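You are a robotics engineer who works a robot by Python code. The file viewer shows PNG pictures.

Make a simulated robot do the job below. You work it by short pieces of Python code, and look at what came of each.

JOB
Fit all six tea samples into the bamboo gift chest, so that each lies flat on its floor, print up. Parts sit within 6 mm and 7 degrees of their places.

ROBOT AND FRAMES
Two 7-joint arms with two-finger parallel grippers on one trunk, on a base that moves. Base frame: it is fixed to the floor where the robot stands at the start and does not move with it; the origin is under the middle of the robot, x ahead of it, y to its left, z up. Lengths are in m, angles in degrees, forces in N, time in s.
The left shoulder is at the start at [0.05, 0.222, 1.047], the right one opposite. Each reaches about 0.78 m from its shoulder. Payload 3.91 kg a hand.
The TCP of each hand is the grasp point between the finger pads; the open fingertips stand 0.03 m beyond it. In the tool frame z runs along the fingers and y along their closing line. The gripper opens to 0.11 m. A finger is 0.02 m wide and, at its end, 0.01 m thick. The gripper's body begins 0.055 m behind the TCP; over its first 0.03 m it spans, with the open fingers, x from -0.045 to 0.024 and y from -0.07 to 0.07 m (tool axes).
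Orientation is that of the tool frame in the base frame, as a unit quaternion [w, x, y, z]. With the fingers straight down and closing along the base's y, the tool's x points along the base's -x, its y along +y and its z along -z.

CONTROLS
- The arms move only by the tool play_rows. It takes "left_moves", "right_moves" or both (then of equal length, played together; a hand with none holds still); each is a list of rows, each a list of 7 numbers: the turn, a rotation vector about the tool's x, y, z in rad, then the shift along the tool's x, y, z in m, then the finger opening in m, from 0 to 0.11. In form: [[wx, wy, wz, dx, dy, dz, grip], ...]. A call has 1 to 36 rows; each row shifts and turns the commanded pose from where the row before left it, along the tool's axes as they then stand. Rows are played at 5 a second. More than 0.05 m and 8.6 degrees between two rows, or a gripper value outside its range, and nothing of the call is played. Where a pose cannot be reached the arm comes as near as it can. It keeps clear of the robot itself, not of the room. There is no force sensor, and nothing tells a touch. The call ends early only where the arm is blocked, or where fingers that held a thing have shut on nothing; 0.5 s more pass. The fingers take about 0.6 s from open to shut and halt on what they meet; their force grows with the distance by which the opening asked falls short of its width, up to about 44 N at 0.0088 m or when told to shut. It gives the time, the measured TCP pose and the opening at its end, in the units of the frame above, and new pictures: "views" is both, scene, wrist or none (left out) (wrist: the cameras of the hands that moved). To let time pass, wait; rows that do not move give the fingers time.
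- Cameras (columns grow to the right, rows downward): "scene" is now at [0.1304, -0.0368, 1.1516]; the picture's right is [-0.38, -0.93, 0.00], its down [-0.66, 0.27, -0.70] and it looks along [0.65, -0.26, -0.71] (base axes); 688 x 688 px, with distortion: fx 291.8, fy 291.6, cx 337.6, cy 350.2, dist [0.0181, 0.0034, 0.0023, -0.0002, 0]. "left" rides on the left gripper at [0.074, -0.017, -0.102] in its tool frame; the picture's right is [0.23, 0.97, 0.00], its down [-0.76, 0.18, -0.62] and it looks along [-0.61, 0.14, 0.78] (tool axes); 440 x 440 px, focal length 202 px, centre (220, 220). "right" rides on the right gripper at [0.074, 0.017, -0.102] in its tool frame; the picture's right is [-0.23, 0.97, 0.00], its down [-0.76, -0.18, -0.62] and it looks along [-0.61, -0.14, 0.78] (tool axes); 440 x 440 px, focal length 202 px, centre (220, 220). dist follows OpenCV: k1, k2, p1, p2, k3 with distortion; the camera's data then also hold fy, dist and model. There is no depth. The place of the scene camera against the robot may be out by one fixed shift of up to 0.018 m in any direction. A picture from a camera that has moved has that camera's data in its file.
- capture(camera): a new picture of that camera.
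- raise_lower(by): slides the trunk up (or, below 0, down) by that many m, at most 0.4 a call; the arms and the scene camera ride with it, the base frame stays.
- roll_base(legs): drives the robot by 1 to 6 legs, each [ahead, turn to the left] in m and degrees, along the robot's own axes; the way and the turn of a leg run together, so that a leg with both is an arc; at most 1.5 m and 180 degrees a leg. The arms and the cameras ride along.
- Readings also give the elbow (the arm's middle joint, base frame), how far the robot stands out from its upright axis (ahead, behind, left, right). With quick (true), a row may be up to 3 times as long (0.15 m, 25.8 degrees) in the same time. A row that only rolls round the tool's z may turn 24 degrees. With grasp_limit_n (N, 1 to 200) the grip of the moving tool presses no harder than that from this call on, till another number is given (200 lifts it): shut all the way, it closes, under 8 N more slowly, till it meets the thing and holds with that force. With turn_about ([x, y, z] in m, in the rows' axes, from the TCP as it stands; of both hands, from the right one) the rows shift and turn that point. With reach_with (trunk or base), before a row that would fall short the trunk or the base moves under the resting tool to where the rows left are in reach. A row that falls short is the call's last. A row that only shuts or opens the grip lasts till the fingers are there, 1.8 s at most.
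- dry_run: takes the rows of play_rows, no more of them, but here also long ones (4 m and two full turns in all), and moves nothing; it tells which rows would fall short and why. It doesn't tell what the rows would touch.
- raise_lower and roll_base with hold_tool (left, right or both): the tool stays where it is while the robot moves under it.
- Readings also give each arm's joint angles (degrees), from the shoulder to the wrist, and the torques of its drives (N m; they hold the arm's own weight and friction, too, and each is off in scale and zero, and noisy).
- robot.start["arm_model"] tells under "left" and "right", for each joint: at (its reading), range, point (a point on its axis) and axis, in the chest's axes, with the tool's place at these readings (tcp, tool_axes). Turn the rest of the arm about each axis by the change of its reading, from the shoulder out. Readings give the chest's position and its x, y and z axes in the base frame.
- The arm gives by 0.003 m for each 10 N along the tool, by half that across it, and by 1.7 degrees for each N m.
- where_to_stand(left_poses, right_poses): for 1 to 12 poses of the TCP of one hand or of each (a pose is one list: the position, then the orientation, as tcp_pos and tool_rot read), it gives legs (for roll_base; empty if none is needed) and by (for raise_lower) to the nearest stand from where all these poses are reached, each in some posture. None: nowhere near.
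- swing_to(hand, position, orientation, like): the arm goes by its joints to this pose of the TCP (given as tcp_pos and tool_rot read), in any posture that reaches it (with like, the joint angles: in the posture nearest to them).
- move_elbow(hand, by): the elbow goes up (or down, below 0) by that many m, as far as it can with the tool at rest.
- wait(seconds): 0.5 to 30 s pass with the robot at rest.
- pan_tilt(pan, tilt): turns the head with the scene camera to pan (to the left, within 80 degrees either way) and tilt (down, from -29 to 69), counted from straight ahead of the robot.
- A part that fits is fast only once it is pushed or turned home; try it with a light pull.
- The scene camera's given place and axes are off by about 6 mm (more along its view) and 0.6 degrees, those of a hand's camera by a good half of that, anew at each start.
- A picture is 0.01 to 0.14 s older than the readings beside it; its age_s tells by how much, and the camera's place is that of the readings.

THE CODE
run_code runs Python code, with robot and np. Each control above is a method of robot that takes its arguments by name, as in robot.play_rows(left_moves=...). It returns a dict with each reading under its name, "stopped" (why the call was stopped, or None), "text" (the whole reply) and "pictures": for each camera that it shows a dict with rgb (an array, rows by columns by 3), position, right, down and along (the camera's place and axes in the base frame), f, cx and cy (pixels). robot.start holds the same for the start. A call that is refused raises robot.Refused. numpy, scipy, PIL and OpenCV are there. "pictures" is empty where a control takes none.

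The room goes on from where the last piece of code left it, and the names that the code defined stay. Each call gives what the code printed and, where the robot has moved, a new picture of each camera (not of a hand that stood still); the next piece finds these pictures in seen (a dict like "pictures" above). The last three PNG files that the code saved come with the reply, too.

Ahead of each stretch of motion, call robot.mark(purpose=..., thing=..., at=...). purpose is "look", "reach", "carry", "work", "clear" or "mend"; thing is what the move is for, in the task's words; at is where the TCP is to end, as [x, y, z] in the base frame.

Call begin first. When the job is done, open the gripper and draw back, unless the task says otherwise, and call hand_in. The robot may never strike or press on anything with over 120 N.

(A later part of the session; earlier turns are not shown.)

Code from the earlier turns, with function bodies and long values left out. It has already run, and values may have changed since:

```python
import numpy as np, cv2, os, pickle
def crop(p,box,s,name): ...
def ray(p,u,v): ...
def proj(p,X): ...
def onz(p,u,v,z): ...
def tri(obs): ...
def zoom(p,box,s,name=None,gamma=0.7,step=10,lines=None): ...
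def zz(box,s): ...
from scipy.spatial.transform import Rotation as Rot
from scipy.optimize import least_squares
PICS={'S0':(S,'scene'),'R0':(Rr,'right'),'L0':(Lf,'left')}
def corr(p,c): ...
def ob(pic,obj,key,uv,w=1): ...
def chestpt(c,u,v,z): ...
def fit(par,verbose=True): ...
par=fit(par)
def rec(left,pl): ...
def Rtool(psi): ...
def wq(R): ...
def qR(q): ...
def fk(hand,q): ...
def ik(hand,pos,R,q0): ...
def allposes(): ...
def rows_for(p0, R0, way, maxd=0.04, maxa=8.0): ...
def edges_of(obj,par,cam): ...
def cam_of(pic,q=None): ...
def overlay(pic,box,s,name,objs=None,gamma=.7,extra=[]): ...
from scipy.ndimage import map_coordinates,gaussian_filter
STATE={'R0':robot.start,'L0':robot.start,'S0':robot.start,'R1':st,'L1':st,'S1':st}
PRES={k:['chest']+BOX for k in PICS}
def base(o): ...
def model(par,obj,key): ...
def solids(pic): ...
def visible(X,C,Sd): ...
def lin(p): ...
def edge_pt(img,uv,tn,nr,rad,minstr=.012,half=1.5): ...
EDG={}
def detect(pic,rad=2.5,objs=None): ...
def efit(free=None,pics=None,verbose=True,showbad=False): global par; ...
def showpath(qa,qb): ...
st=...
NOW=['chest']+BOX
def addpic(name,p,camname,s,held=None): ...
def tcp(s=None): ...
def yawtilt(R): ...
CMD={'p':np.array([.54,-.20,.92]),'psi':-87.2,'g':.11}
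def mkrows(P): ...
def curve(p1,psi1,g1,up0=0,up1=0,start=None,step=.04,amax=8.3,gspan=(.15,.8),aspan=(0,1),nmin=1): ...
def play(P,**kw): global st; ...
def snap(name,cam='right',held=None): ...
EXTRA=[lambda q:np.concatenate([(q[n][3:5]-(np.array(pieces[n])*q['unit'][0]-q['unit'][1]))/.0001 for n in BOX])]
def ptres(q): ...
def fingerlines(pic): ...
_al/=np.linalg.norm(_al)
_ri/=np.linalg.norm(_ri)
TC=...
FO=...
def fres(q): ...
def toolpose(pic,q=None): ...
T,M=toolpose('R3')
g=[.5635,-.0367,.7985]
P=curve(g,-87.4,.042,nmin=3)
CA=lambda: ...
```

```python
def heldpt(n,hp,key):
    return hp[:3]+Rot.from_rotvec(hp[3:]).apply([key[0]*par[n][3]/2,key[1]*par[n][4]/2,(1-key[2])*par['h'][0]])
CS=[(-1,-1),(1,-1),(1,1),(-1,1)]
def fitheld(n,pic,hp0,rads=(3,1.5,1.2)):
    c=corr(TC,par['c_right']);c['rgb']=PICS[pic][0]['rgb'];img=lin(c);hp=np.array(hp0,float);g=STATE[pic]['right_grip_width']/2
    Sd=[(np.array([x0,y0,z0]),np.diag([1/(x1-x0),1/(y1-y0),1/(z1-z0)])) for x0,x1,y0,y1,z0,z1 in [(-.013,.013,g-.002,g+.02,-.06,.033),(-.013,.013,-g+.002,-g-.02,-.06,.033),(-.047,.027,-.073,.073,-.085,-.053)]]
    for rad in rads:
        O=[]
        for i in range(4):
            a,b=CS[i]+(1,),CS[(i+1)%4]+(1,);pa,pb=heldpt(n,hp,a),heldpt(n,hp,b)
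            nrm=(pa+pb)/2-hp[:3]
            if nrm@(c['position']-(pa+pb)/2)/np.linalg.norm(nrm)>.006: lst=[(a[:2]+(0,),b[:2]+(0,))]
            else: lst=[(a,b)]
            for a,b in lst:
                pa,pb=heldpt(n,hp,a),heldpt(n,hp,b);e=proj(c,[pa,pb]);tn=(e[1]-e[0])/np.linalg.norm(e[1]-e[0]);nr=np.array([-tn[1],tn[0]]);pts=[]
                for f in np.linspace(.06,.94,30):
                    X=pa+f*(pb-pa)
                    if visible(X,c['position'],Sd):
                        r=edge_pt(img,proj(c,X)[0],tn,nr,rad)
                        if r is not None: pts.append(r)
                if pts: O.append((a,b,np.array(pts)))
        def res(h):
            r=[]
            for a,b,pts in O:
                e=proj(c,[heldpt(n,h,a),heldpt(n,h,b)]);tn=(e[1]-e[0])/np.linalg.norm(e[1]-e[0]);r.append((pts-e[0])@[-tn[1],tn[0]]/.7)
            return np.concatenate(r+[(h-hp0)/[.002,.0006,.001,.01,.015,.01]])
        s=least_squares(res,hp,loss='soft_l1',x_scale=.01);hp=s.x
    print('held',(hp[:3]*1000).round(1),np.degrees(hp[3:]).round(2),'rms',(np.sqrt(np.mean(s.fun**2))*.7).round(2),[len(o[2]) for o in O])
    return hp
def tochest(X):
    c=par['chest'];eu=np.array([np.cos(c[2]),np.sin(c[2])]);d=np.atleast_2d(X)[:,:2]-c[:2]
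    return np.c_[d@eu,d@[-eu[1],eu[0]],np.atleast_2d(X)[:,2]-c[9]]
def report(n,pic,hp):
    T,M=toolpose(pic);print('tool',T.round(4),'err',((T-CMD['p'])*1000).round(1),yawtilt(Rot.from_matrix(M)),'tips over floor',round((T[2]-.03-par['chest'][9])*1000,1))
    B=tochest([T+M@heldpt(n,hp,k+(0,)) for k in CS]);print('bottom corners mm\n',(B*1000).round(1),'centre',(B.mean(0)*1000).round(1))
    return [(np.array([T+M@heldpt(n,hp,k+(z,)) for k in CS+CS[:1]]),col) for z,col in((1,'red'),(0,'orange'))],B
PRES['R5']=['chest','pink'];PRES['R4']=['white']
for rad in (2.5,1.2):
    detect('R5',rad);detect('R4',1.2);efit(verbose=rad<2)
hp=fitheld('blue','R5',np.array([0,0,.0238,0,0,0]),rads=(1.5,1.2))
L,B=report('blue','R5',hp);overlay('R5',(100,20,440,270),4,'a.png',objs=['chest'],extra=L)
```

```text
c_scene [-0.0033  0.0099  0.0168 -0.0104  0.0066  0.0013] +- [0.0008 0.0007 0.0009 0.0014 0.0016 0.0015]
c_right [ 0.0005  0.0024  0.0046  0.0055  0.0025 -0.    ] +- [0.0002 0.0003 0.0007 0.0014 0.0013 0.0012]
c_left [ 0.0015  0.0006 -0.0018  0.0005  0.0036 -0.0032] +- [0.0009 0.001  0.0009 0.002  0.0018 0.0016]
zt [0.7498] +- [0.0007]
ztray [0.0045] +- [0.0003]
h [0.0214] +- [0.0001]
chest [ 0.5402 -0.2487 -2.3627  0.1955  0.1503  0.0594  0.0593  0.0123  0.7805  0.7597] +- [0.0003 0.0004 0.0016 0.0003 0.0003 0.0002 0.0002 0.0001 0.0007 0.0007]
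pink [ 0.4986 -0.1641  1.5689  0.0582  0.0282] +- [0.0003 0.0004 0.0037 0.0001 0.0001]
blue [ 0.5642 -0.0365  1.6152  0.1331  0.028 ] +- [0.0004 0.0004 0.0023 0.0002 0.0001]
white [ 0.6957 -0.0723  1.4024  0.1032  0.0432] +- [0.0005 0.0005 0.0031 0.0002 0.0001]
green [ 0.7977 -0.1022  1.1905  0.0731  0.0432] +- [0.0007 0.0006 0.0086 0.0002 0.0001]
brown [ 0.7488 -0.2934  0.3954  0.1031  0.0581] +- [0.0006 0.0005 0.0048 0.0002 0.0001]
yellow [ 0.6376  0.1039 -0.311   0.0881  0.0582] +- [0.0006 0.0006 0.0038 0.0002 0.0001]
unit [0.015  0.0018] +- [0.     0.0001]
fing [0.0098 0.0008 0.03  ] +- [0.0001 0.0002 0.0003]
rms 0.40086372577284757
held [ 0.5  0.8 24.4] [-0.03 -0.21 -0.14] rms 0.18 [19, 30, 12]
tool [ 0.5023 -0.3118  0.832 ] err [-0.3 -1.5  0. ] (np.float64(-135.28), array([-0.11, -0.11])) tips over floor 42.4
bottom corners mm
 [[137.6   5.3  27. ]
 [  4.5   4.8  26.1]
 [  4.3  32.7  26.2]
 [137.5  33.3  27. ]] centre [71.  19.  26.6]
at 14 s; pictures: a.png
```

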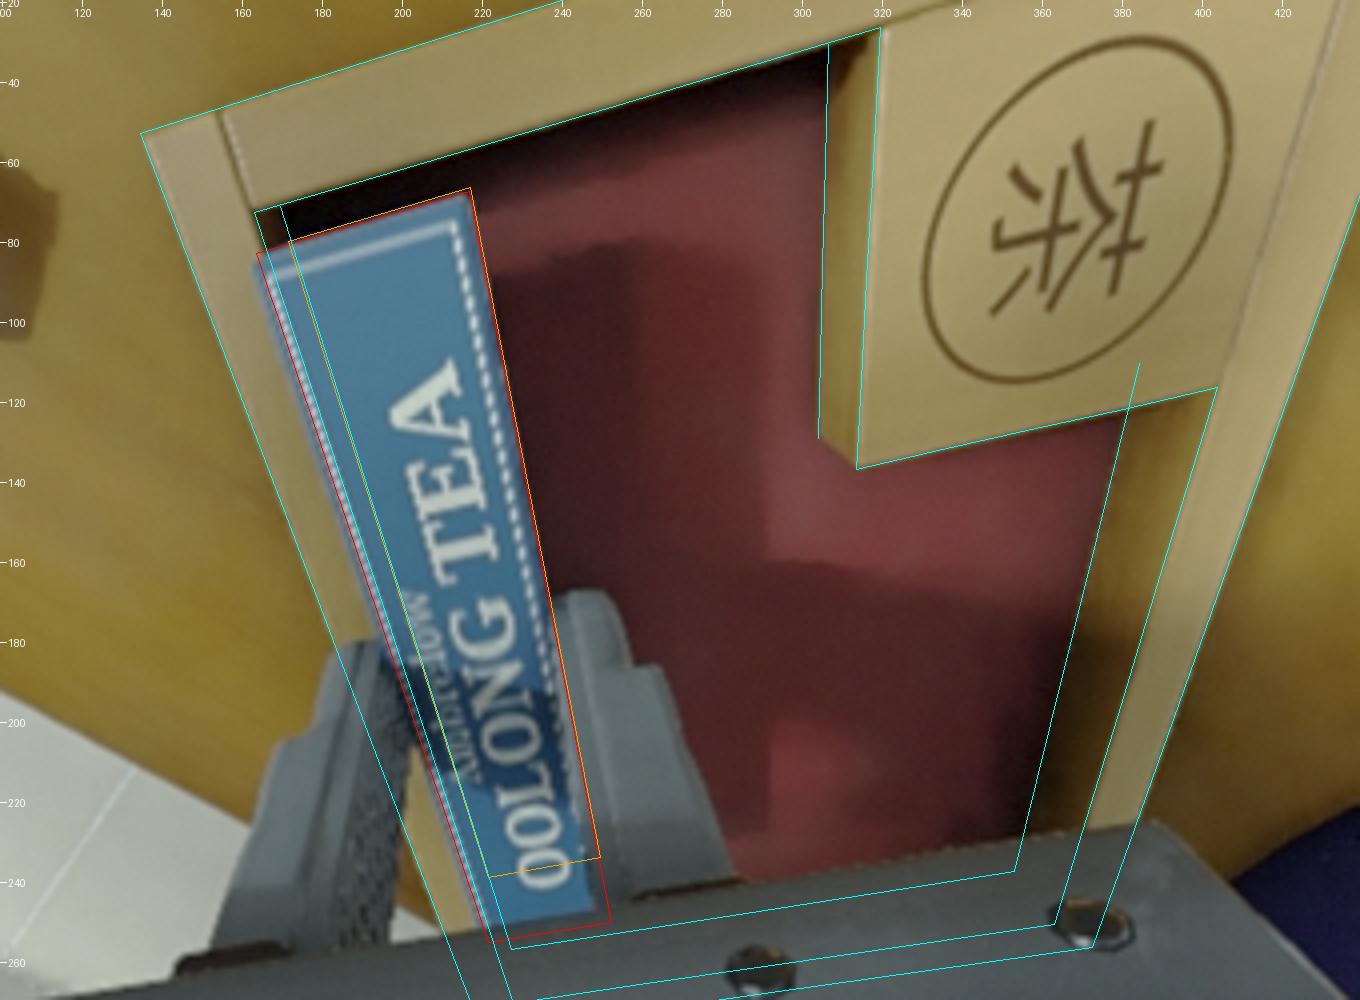

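```python
def dch(du,dv,dz): 
    c=par['chest'];return chestpt(np.r_[0,0,c[2]],du,dv,dz)/1000
p=CMD['p'].copy();ps=CMD['psi']-.15
play([[*(p+dch(-1.5,-1.5,-9)),ps,0],[*(p+dch(-2.8,-2.8,-17)),ps,0],[*(p+dch(-4.1,-4.3,-20.2)),ps,0]])
def look(pic,n=None,hp=None,free=[],rads=(3,1.2),box=(60,0,440,270),objs=None):
    held=None
    if n: held=(hp[0]-par[n][3]/2-.003,hp[0]+par[n][3]/2+.003,-par[n][4]/2-.002,par[n][4]/2+.002,hp[2]-.001,hp[2]+.022)
    snap(pic,held=held)
    for r in rads:
        detect(pic,r);efit(['d_'+pic]+free,[p for p in EDG if p==pic or any(f in PRES[p] for f in free)],verbose=2 if r==rads[-1] else False)
    L=[];B=None
    if n: L,B=report(n,pic,hp)
    else:
        T,M=toolpose(pic);print('tool',T.round(4),'err',((T-CMD['p'])*1000).round(1),yawtilt(Rot.from_matrix(M)))
    overlay(pic,box,4,'a.png',objs=PRES[pic],extra=L);return B
hp[1]=.0002
B=look('R6','blue',hp);zoom(PICS['R6'][0],(130,40,300,260),6,'b.png')
```

```text
t 15.9 stopped None tcp [ 0.5027 -0.3055  0.8129] cmd [ 0.5025 -0.3043  0.8118] -135.51 (np.float64(-135.44), array([ 0.04, -0.11])) grip 0.0278 q [90.6, 83.4, -101.1, 134.1, -97.2, 82.4, 6.7]
d_R6 [ 0.0009  0.0004 -0.0002  0.0001 -0.0004  0.002 ] +- [0.0002 0.0002 0.0001 0.0013 0.0007 0.0005]
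rms 0.4669069654397555
tool [ 0.5027 -0.3052  0.8115] err [ 0.2 -0.9 -0.3] (np.float64(-135.56), array([0.08, 0.09])) tips over floor 21.8
bottom corners mm
 [[132.4  -0.    6.1]
 [ -0.7   0.1   5.9]
 [ -0.7  28.1   5.9]
 [132.4  28.    6.1]] centre [65.9 14.   6. ]
at 16 s; pictures: scene, right, a.png, b.png
```

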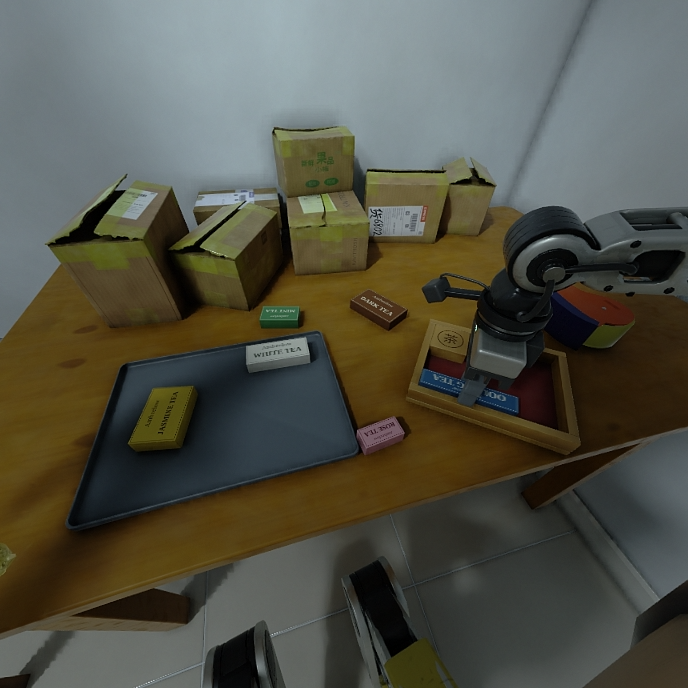

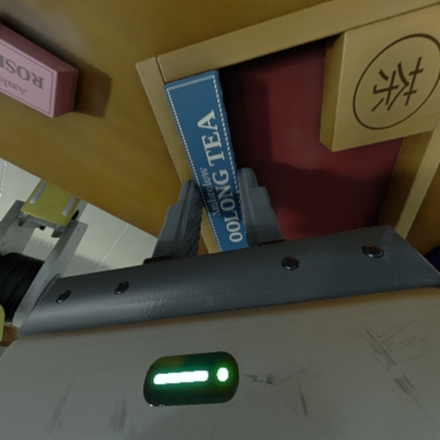

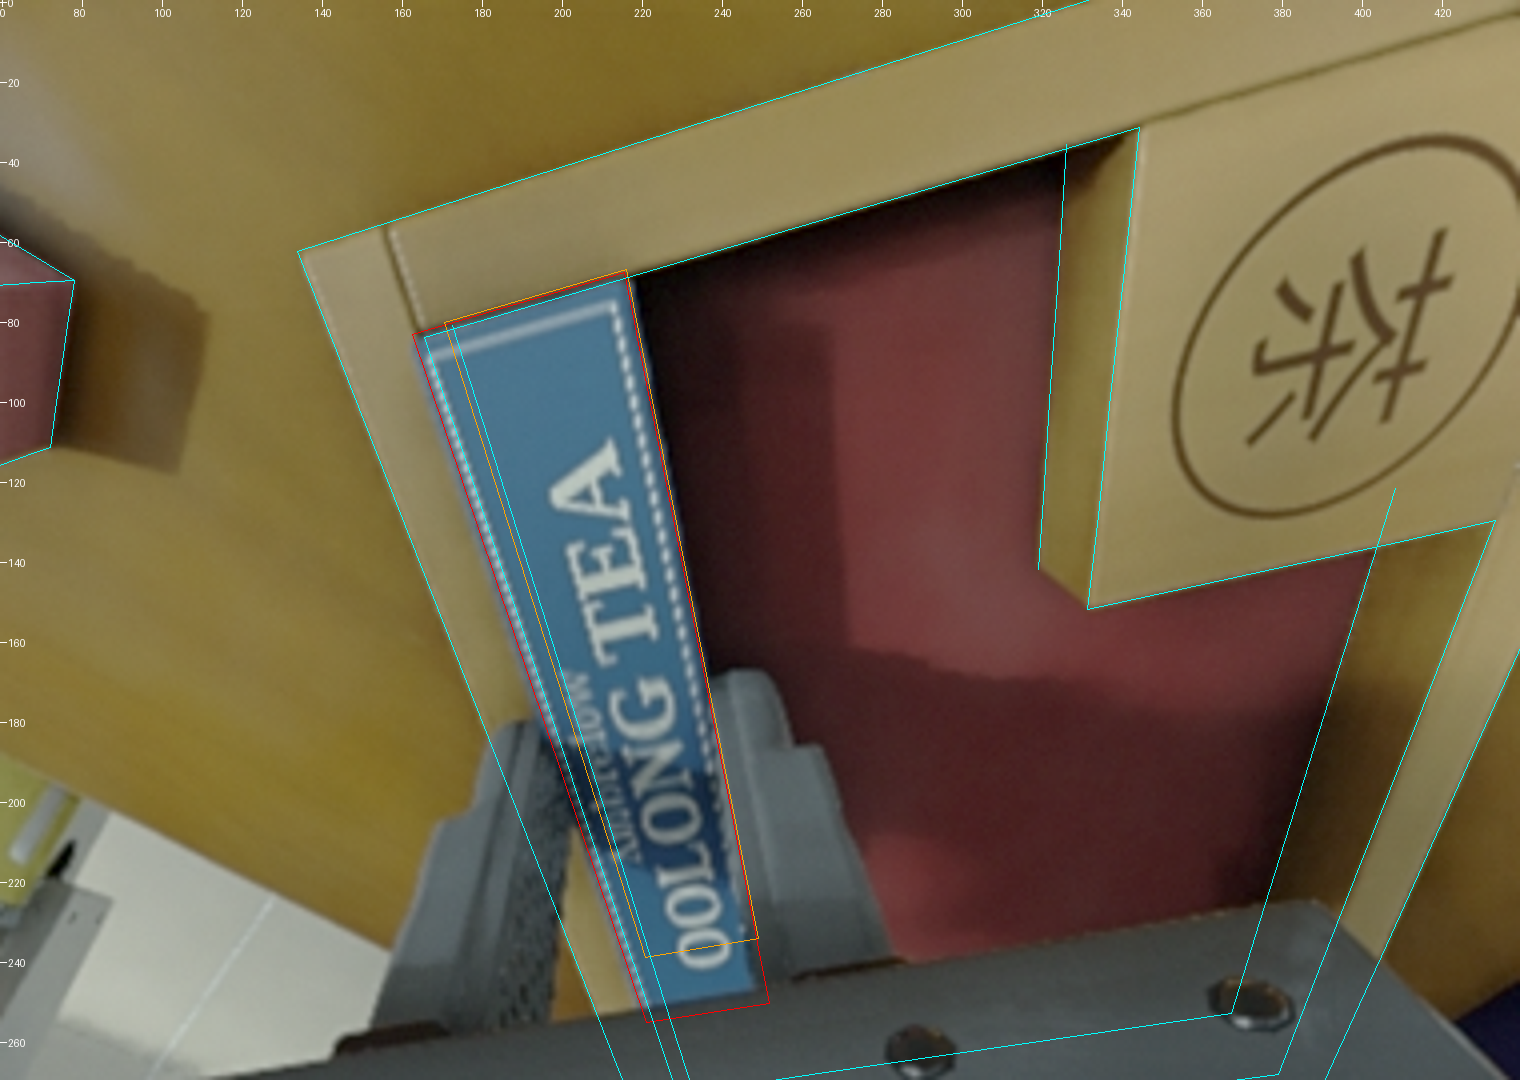

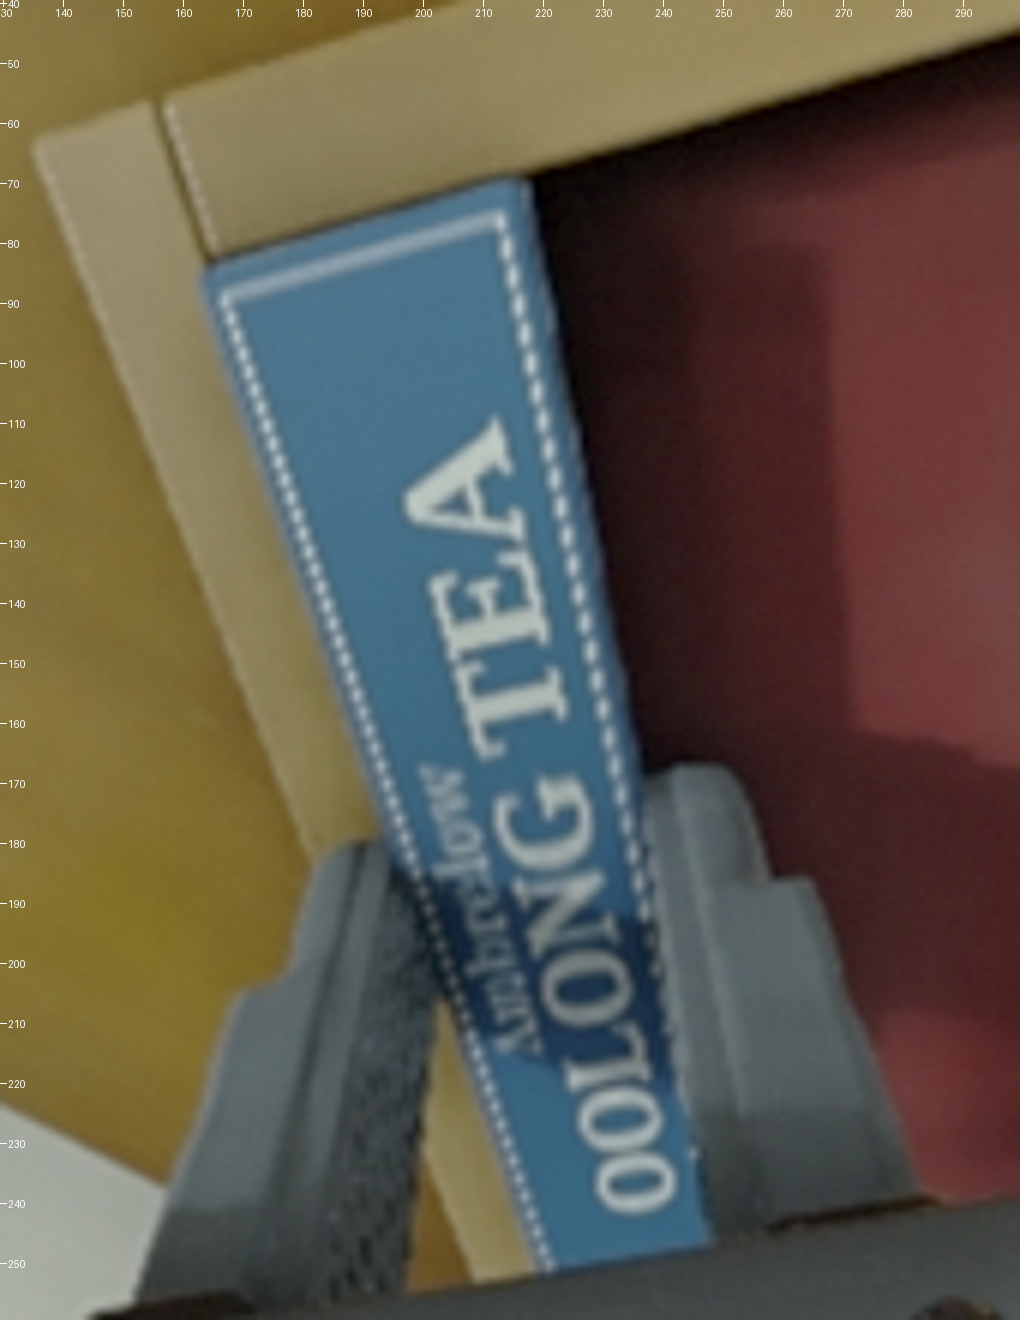

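```python
robot.mark(purpose="clear",thing="oolong tea sample",at=[float(x) for x in CMD['p']])
play([[*CMD['p'],CMD['psi'],.040]])
par['blue@in']=np.array([.067,.0145,0]);NOW.append('blue@in')
snap('R7')
def gz(n,depth=.007): return model(par,n,(0,0,1))[2]-depth+.03
robot.mark(purpose="reach",thing="jasmine tea sample",at=[float(x) for x in [*par['yellow'][:2],gz('yellow')]])
play(curve([*par['yellow'][:2],.835],np.degrees(par['yellow'][2])-180,.078,up0=.10,up1=.05,step=.045,aspan=(.1,1)))
snap('R8');snap('S8','scene')
for r in (2.5,1.2):
    for p in('R7','R8'): detect(p,r)
    efit(['d_R7','d_R8','blue@in','yellow'],verbose=2 if r<2 else False)
overlay('R7',(60,0,440,270),4,'a.png',objs=['chest','blue@in']);overlay('R8',(60,0,440,270),4,'b.png',objs=['yellow'])
print(toolpose('R8')[0]-CMD['p'])
```

```text
t 16.5 stopped None tcp [ 0.5023 -0.3049  0.8111] cmd [ 0.5025 -0.3043  0.8118] -135.51 (np.float64(-135.44), array([ 0.04, -0.11])) grip 0.0396 q [90.6, 83.5, -101.1, 134.4, -97.4, 82.4, 6.9]
t 19.3 stopped None tcp [0.6347 0.1024 0.8354] cmd [0.6376 0.1039 0.835 ] -197.82 (np.float64(162.17), array([-0.04, -0.23])) grip 0.0777 q [92.9, -6.0, -98.0, 70.7, -84.5, 83.3, 94.1]
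d_R7 [-0.     -0.0003 -0.0007  0.0022  0.0011 -0.0061] +- [0.0002 0.0002 0.0001 0.0013 0.0008 0.0006]
d_R8 [-0.0002  0.0005  0.001  -0.0014 -0.0001  0.    ] +- [0.0003 0.0003 0.0003 0.0013 0.0013 0.0014]
blue@in [0.0668 0.0144 0.0054] +- [0.0001 0.0001 0.003 ]
yellow [ 0.6377  0.1039 -0.3107  0.0881  0.0582] +- [0.0001 0.0001 0.0025 0.0001 0.0001]
rms 0.4289539292645891
[-0.00303106 -0.00257606 -0.00003249]
at 19 s; pictures: scene, right, a.png, b.png
```

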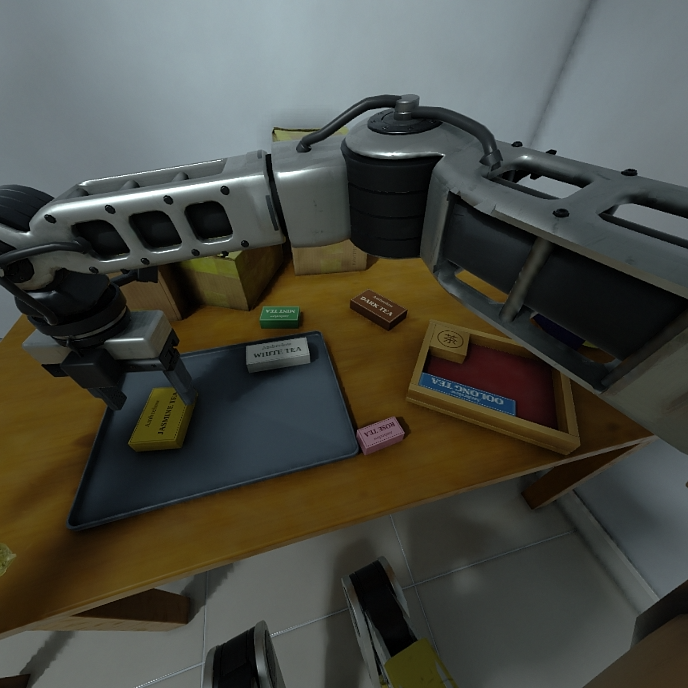

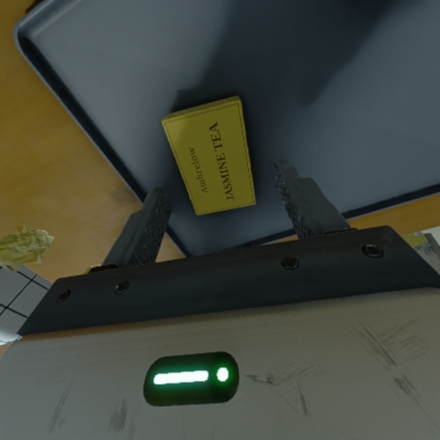

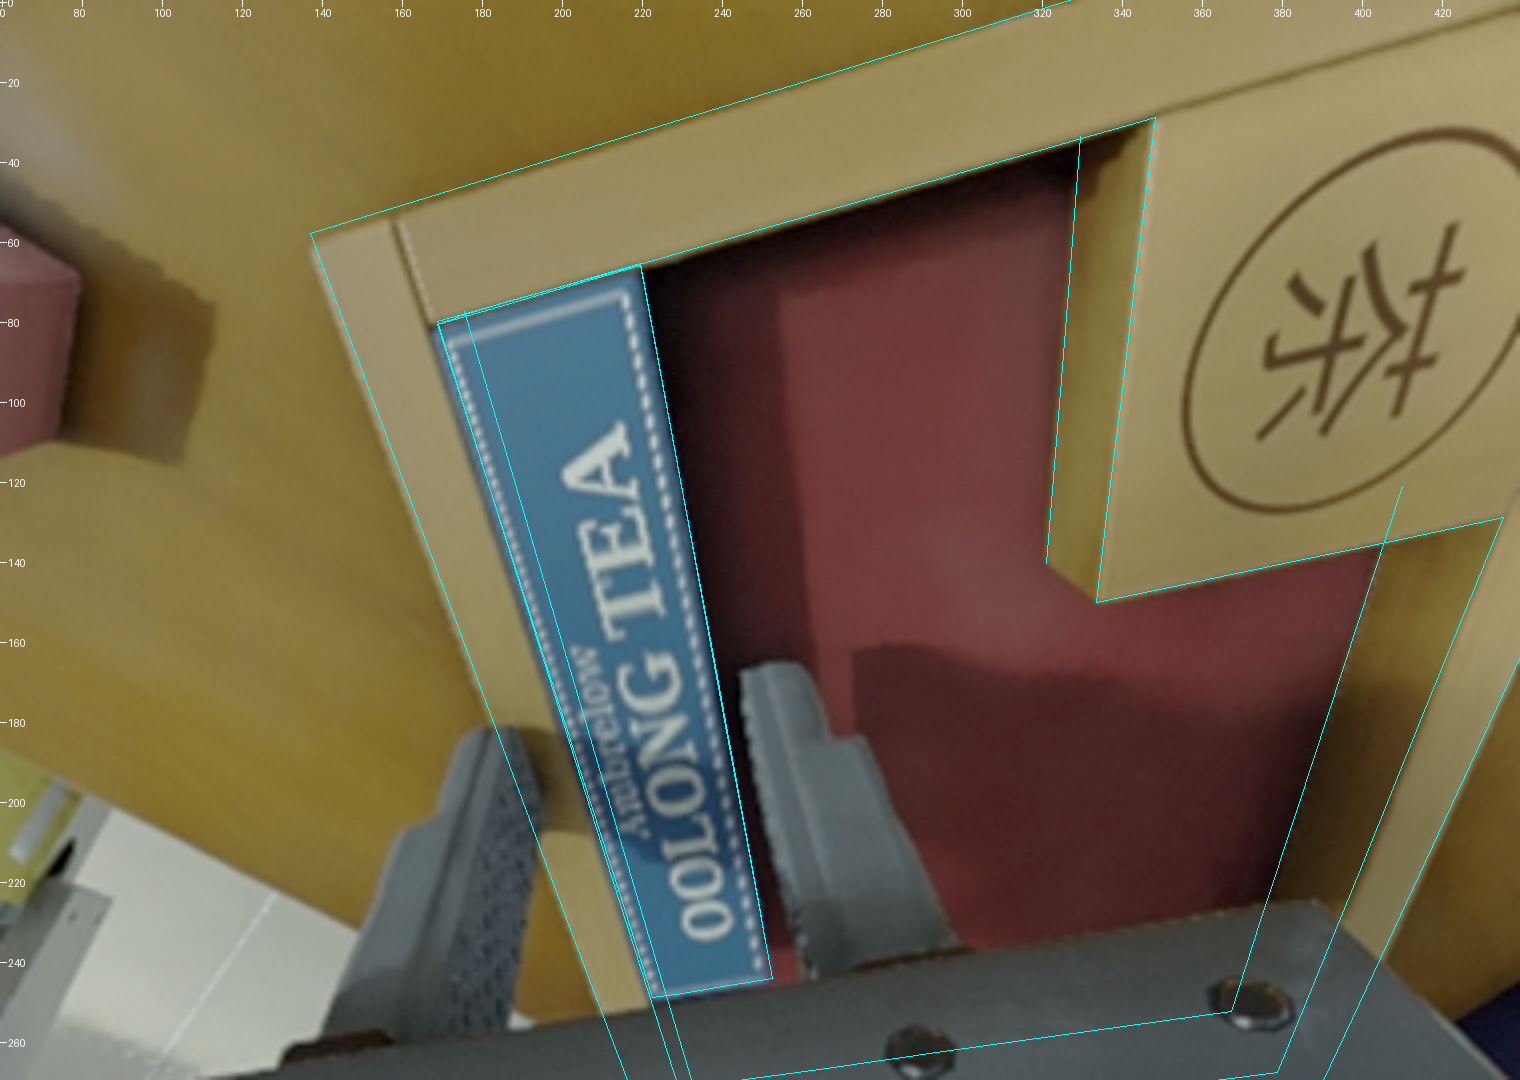

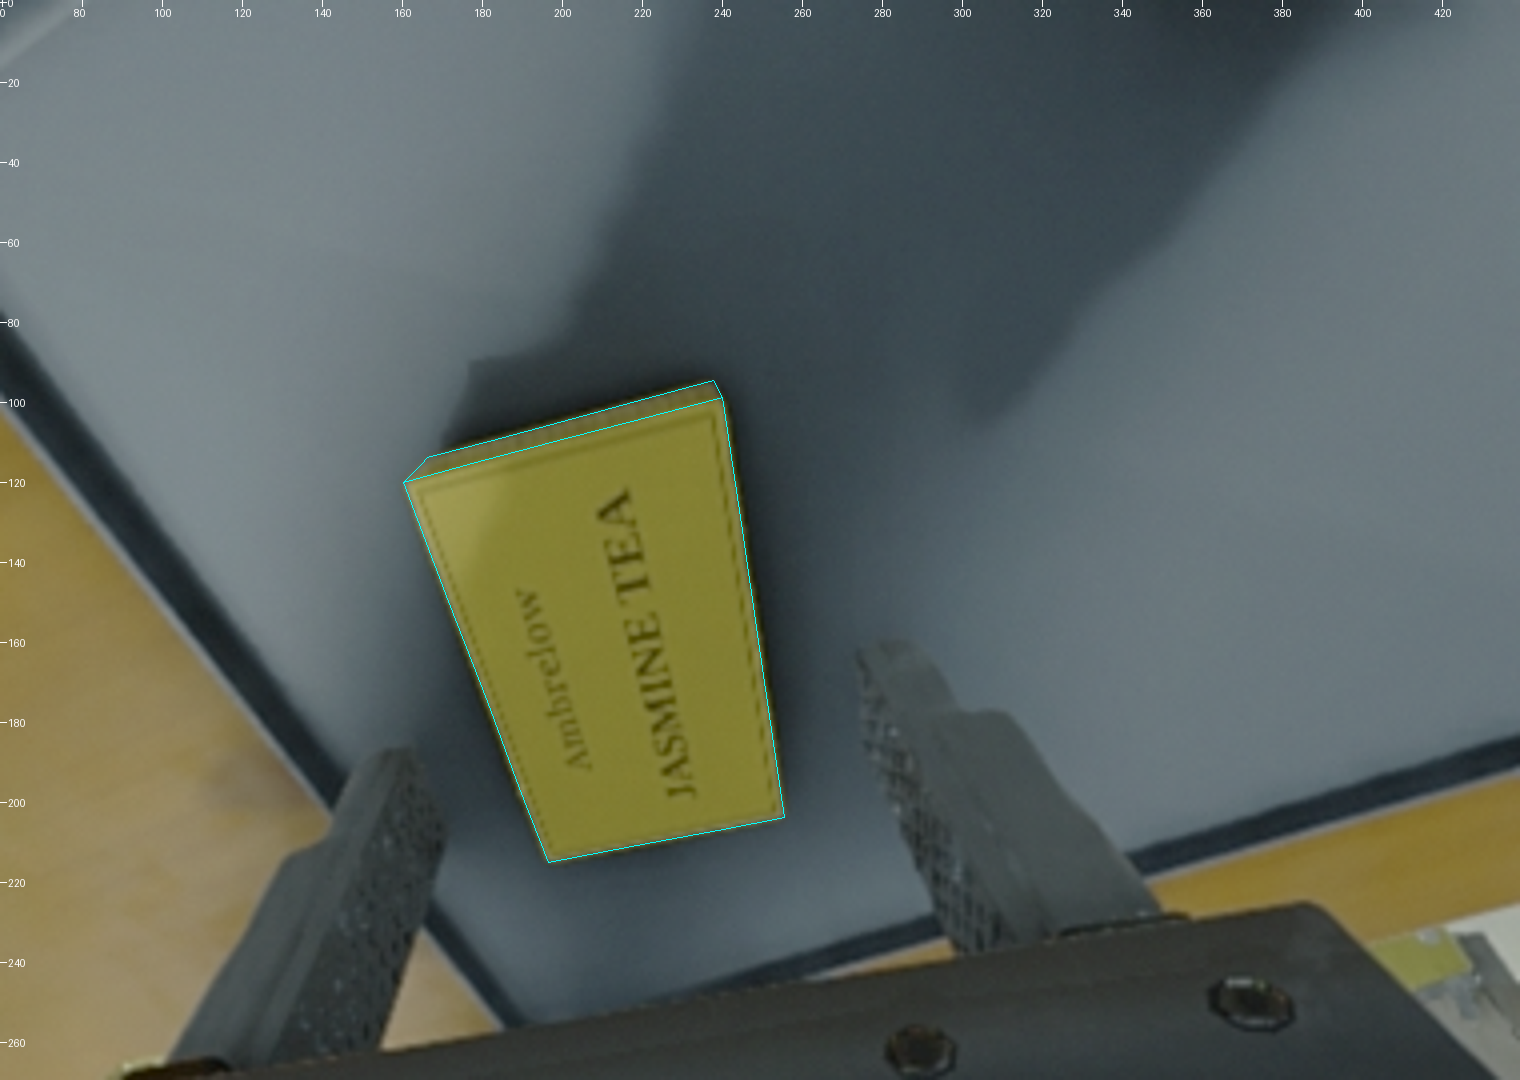

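```python
NAMES={'blue':'oolong','yellow':'jasmine','brown':'dark','white':'white','pink':'rose','green':'mint'}
def pick(n,pic,psi,depth=.007):
    err=toolpose(pic)[0]-CMD['p']
    g=np.r_[par[n][:2],gz(n,depth)]-err*.7
    play(curve(g,psi,par[n][4]+.014,nmin=2)+[[*g,psi,0.]],grasp_limit_n=20)
    assert abs(st['right_grip_width']-par[n][4])<.003
    NOW.remove(n)
def carry(n,u,v,psi,fin,up0=.08):
    robot.mark(purpose="carry",thing=NAMES[n]+" tea sample",at=[float(x) for x in chestpt(par['chest'],*fin,.812)])
    play(curve(chestpt(par['chest'],u,v,.832),psi,0,up0=up0,up1=.045,step=.038))
pick('yellow','R8',np.degrees(par['yellow'][2])-180)
carry('yellow',.0475,.0592,CA(),(.0445,.0585))
snap('R9');hp=fitheld('yellow','R9',np.array([0,0,.0235,0,0,0]))
B=look('R9','yellow',hp,free=['blue@in'])
```

```text
t 21.4 stopped None tcp [0.6397 0.1048 0.7986] cmd [0.6398 0.1057 0.7988] -197.8 (np.float64(162.28), array([0.02, 0.11])) grip 0.0578 q [89.2, -7.2, -100.5, 68.3, -86.9, 80.0, 93.0]
t 24.6 stopped None tcp [ 0.5476 -0.3246  0.8319] cmd [ 0.548  -0.3242  0.832 ] -135.37 (np.float64(-135.59), array([0.11, 0.04])) grip 0.0578 q [96.4, 79.6, -102.0, 123.9, -92.4, 84.4, -0.1]
held [ 0.   0.  23.2] [-0.04 -0.48 -0.02] rms 0.15 [17, 30, 14]
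d_R9 [-0.0007 -0.0005 -0.      0.0005  0.0017  0.0017] +- [0.0002 0.0002 0.0001 0.0013 0.0009 0.0007]
blue@in [0.0668 0.0145 0.0021] +- [0.0001 0.0001 0.0025]
rms 0.621742704805128
tool [ 0.5459 -0.3253  0.8333] err [-2.1 -1.   1.3] (np.float64(-135.51), array([ 0.16, -0.07])) tips over floor 43.6
bottom corners mm
 [[93.8 29.4 29.2]
 [ 5.7 29.5 28.6]
 [ 5.8 87.8 28.8]
 [93.9 87.6 29.4]] centre [49.8 58.6 29. ]
at 25 s; pictures: scene, right, a.png
```

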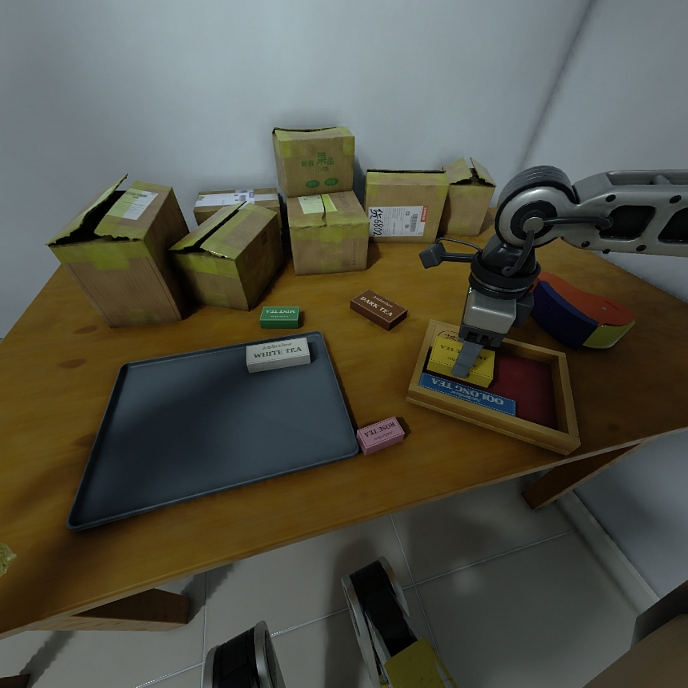

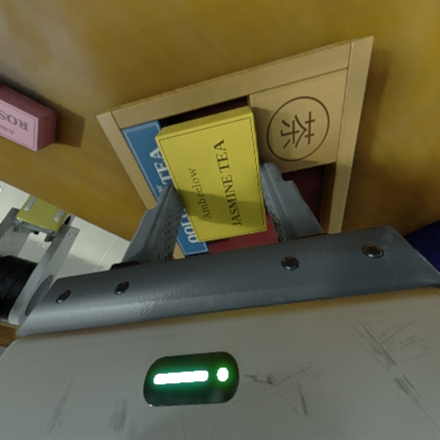

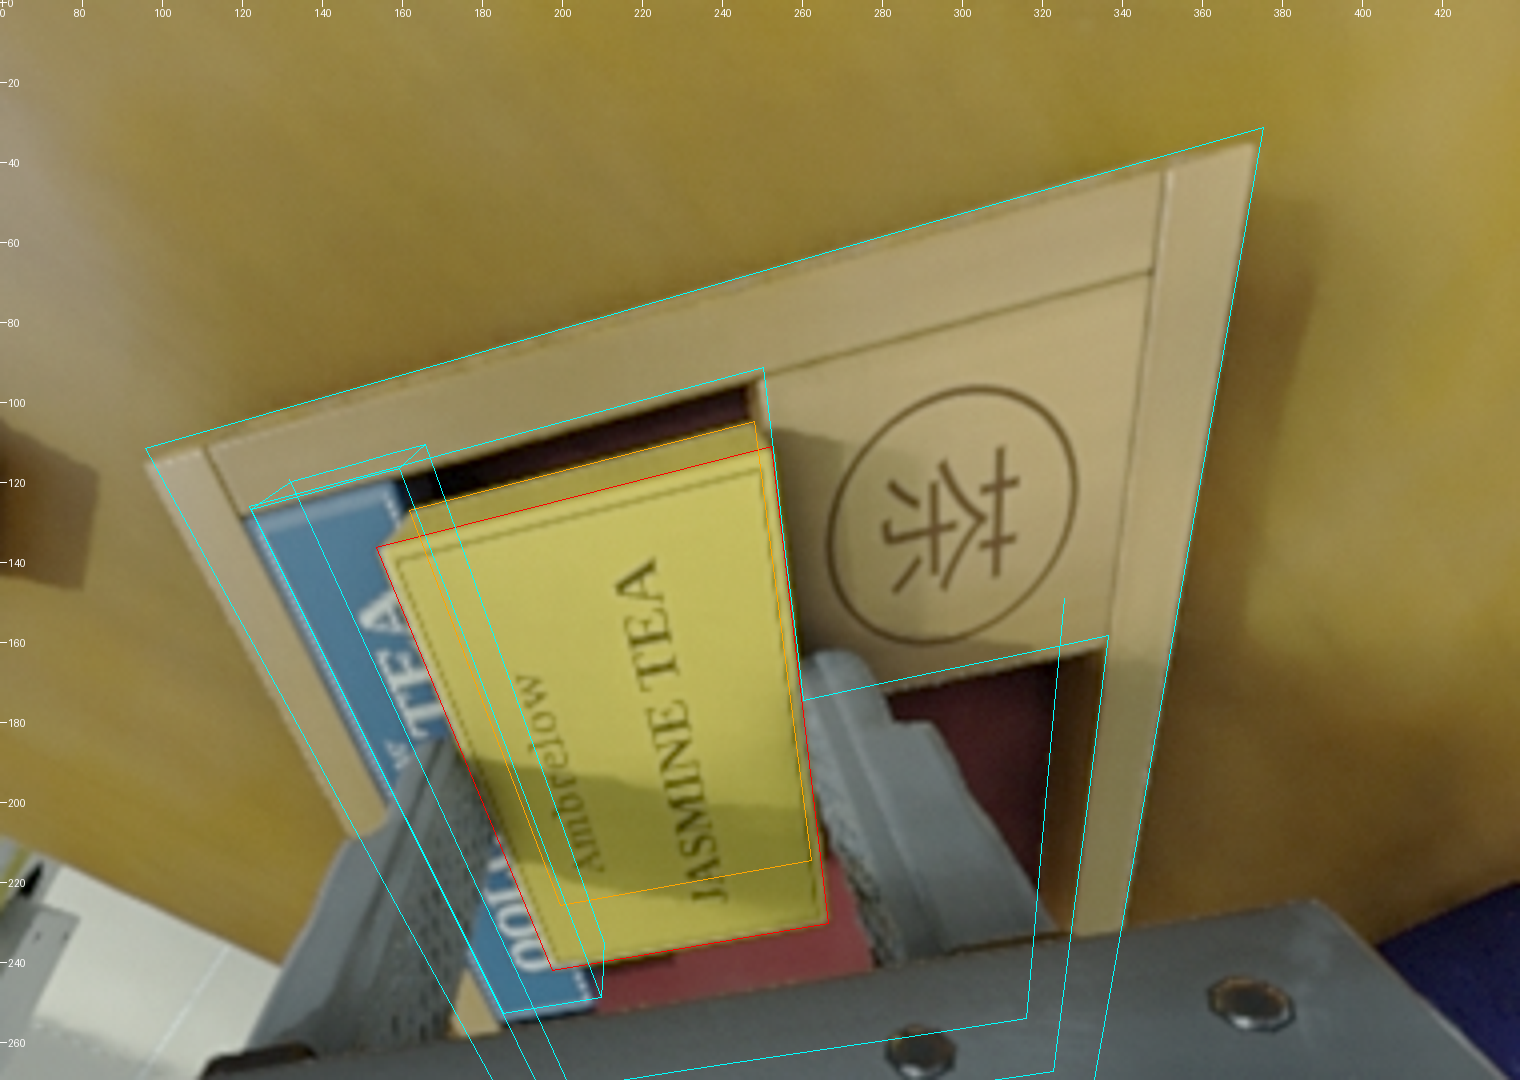

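```python
def coarse(pic,objs=None,R=.004):
    par['d_'+pic]=np.zeros(6);cam=cam_of(pic);img=lin(cam);Sd=solids(pic);X=[];N=[]
    gx=gaussian_filter(img,(.8,.8,0),order=(0,1,0));gy=gaussian_filter(img,(.8,.8,0),order=(1,0,0))
    for o in objs or PRES[pic]:
        for a,b in edges_of(o,par,cam):
            pa,pb=model(par,o,a),model(par,o,b)
            if min((pa-cam['position'])@cam['along'],(pb-cam['position'])@cam['along'])<.02: continue
            e=proj(cam,[pa,pb]);ln=np.linalg.norm(e[1]-e[0]);tn=(e[1]-e[0])/ln
            for f in np.linspace(.05,.95,int(np.clip(ln/5,2,40))):
                x=pa+f*(pb-pa);uv=proj(cam,x)[0]
                if uv.min()>8 and uv.max()<img.shape[0]-9 and visible(x,cam['position'],Sd): X.append(x);N.append([-tn[1],tn[0]])
    X=np.array(X);N=np.array(N);best=(-1,None);gr=np.arange(-R,R+1e-6,.0005)
    for dz in np.arange(-.002,.0021,.0005):
      for dx in gr:
        for dy in gr:
            d=np.array([dx,dy,dz]);uv=proj(cam,X-d)
            g=np.stack([map_coordinates(gx[...,c],uv.T[::-1],order=1)*N[:,0]+map_coordinates(gy[...,c],uv.T[::-1],order=1)*N[:,1] for c in range(3)],1)
            sc=np.minimum(np.linalg.norm(g,axis=1),.08).mean()
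            if sc>best[0]: best=(sc,d)
    raw=PICS[pic][0];par['d_'+pic][:3]=np.c_[raw['right'],raw['down'],raw['along']].T@best[1];print('coarse',best)
def look(pic,n=None,hp=None,free=[],rads=(1.5,1.2),box=(60,0,440,270),new=True,co=['chest']):
    held=None
    if n: held=(hp[0]-par[n][3]/2-.002,hp[0]+par[n][3]/2+.002,-par[n][4]/2-.002,par[n][4]/2+.002,hp[2]-.001,hp[2]+.022)
    if new: snap(pic,held=held)
    coarse(pic,co)
    for r in rads:
        detect(pic,r,objs=co+free);efit(['d_'+pic]+free,[p for p in EDG if p==pic or any(f in PRES[p] for f in free)],verbose=2 if r==rads[-1] else False)
    L=[];B=None
    if n: L,B=report(n,pic,hp)
    else:
        T,M=toolpose(pic);print('tool',T.round(4),'err',((T-CMD['p'])*1000).round(1),yawtilt(Rot.from_matrix(M)))
    overlay(pic,box,4,'a.png',objs=PRES[pic],extra=L);return B
B=look('R9','yellow',hp,new=False)
```

```text
coarse (np.float64(0.07439271148578908), array([ 0.001,  0.   , -0.002]))
d_R9 [ 0.0004 -0.0012  0.0007  0.0018 -0.0006  0.0026] +- [0.0003 0.0002 0.0001 0.0013 0.0012 0.0011]
rms 0.7937168248783032
tool [ 0.5464 -0.3259  0.8322] err [-1.6 -1.6  0.2] (np.float64(-135.64), array([0.18, 0.03])) tips over floor 42.6
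bottom corners mm
 [[93.7 30.  28.1]
 [ 5.6 30.4 27.6]
 [ 5.8 88.7 27.8]
 [94.  88.3 28.3]] centre [49.8 59.3 28. ]
at 25 s; pictures: a.png
```

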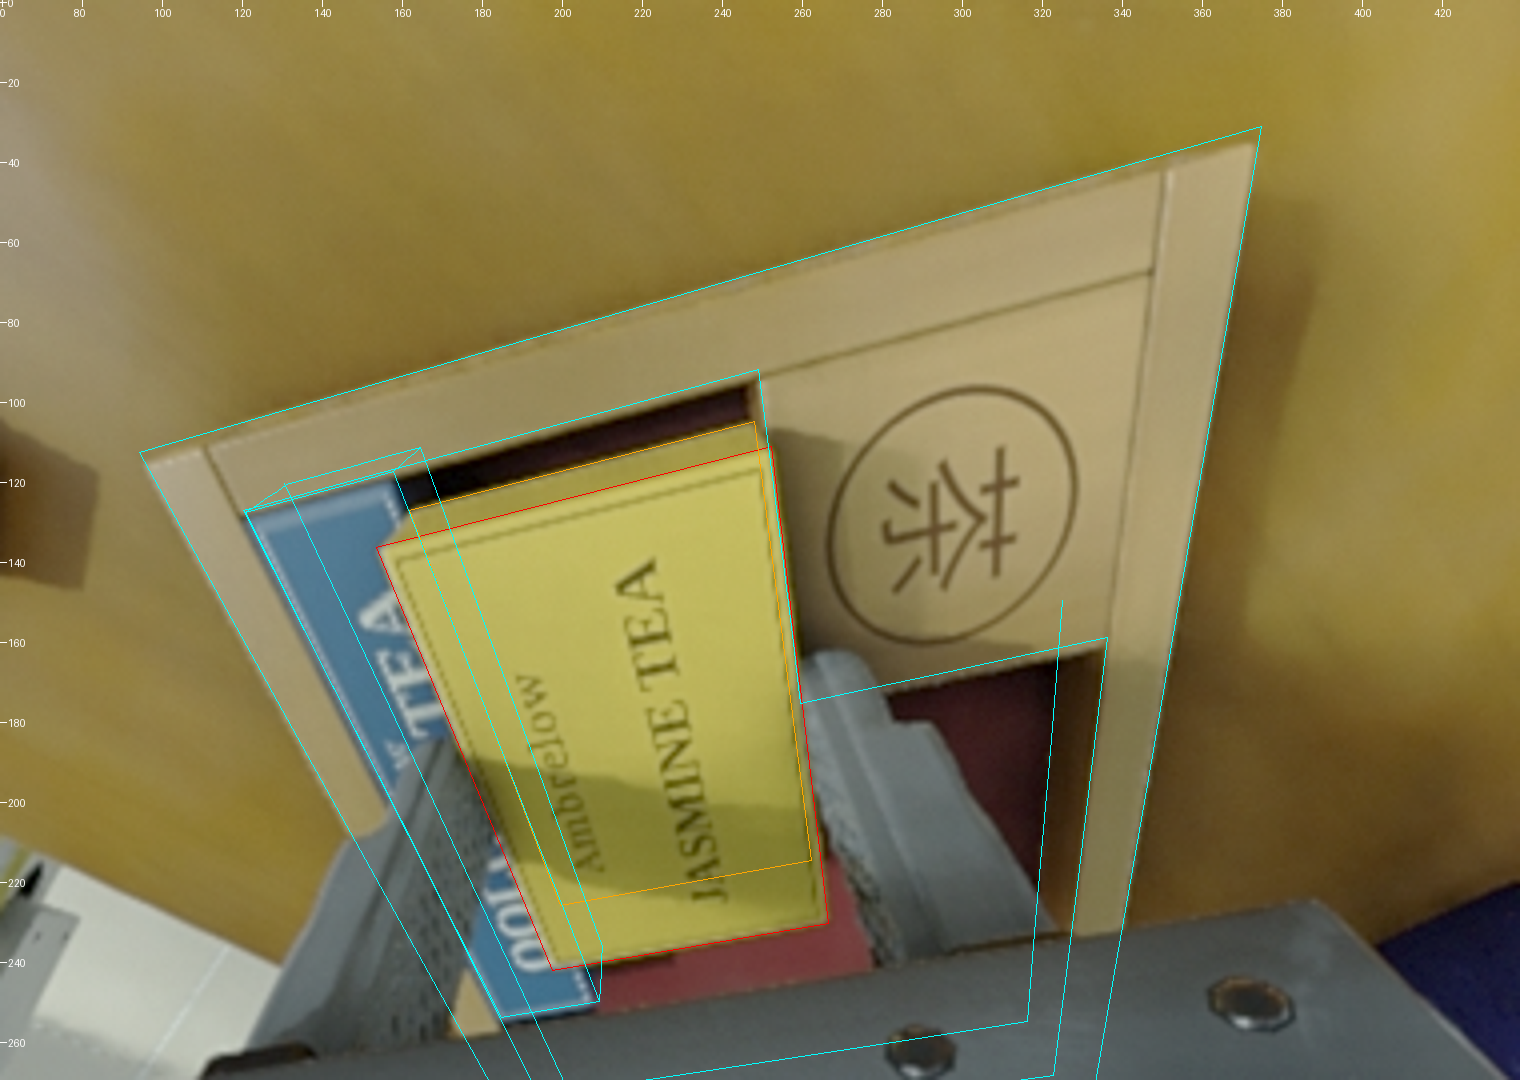

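```python
for p in PICS:
    if p[0]=='R':
        T,R=tcp(STATE[p]);c=PICS[p][0];print(p,((R.inv().apply(c['position']-T)-TC['position'])*1000).round(1),((R.inv().apply(c['along'])-TC['along'])*1000).round(1),((R.inv().apply(c['right'])-TC['right'])*1000).round(1))
DS=np.r_[[2.5]*3,[1.3]*3]
for k in par:
    if k.startswith('d_'): par[k]=par[k]/DS
def cam_of(pic,q=None):
    q=q or par;p,c=PICS[pic];return corr(p,q['c_'+c]+DS*q.get('d_'+pic,0))
_coarse=coarse
def coarse(pic,objs=None,R=.004):
    _coarse(pic,objs,R);par['d_'+pic]/=DS
def avgpose(p,s):
    T,R=tcp(s);q=dict(p);q['position']=(p['position']+T+R.apply(TC['position']))/2
    for k in('right','down','along'): q[k]=(p[k]+R.apply(TC[k]))/2
    return q
def snap(name,cam='right',held=None):
    p=robot.capture(camera=cam)['pictures'][cam];addpic(name,avgpose(p,st) if cam=='right' else p,cam,st,held)
PICS['R9']=(avgpose(PICS['R9'][0],st),'right')
B=look('R9','yellow',hp,new=False,co=['chest','pink'])
cam=cam_of('R9')
for o,a,b,pts,d,w in EDG['R9']:
    e=proj(cam,[model(par,o,a),model(par,o,b)]);tn=(e[1]-e[0])/np.linalg.norm(e[1]-e[0]);print(o,a,b,((pts-e[0])@[-tn[1],tn[0]]).round(1))
```

```text
R0 [0.5 0.5 0.1] [-0.7  2.  -0.1] [ 0.2  0.  -2.4]
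R1 [-0.   0.9 -0.2] [-0.4  2.7  0.2] [-0.4 -0.1 -3.7]
R2 [ 0.4 -0.6 -0.1] [-0.3 -0.2 -0.2] [-0.7 -0.1 -0.4]
R3 [-0.8 -0.9 -0.8] [ 1.6 -1.1  1. ] [-1.2 -0.3  0.8]
R4 [-0.6 -1.   1.2] [0.3 0.  0.3] [-0.8 -0.1 -0.5]
R5 [-1.5  0.3 -0.2] [-0.4 -1.7 -0.7] [-1.2 -0.3  1. ]
R6 [ 0.2 -0.7  1.6] [ 2.3 -2.4  1.4] [-0.3 -0.1  3.5]
R7 [-1.9 -1.1 -1.2] [-0.1 -0.8 -0.3] [1.5 0.3 2.2]
R8 [1.3 1.5 0. ] [ 0.5 -0.   0.4] [0.5 0.1 0.6]
R9 [-2.2 -0.5 -1.7] [-0.8  0.6 -0.5] [1.6 0.3 0.2]
coarse (np.float64(0.06683376084532143), array([ 0.0005, -0.001 , -0.0015]))
d_R9 [ 0.0007 -0.0004  0.0008  0.0009 -0.0015 -0.0007] +- [0.0001 0.0001 0.0001 0.0014 0.001  0.0007]
rms 0.7607441938276078
tool [ 0.5472 -0.3266  0.8305] err [-0.8 -2.4 -1.5] (np.float64(-135.57), array([0.08, 0.18])) tips over floor 40.9
bottom corners mm
 [[93.7 31.1 26.5]
 [ 5.5 31.3 26.1]
 [ 5.7 89.6 26. ]
 [93.9 89.3 26.5]] centre [49.7 60.3 26.3]
chest NL NR [0.2 0.1 0.1 0.1 0.1 0.2]
chest FR BF [0.5 0.4 0.4 0.5]
chest BF B [-0.6 -0.9 -0.7 -0.6 -0.7 -0.8]
chest BL NL [-1.3 -1.3 -1.3 -1.3 -1.3 -1.3 -1.3 -1.3 -0.8 -0.7 -0.7 -0.8 -0.6 -0.6 -0.6]
chest FRf BFf [0.3 0.3 0.9]
chest oNL oNR [-1.1 -0.9]
chest oFR oFL [-0.1 -0.  -0.  -0.1 -0.3 -0.4 -0.5 -0.5 -0.6 -0.4 -0.5 -0.5 -0.5]
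chest oFL oNL [-0.3  0.8  0.7  0.7  0.6  0.5  0.5  0.3  0.4  0.5  0.5  0.5  0.5  0.4  0.4  0.5  0.2  0.2  0.2  0.3  0.3  0.3  0.5]
pink (-1, -1, 1) (1, -1, 1) [0.1 0.2 0.2 0.2 0.2 0.1 0.1]
pink (-1, -1, 0) (1, -1, 0) [ 0.  -0.1 -0.1 -0.2 -0.2  0.1  0.2  0.1 -0.2 -0.2 -0.2 -0.2  0.1  0.1]
pink (1, 1, 1) (-1, 1, 1) [-0.1 -0.2 -0.1 -0.1 -0.1 -0.2 -0.1]
pink (-1, 1, 1) (-1, -1, 1) [0.4 0.5 0.5 0.4 0.3 0.4 0.7 0.5]
pink (-1, 1, 0) (-1, -1, 0) [-0.6  1. ]
pink (-1, 1, 0) (-1, 1, 1) [0.8 0. ]
at 25 s; pictures: a.png
```

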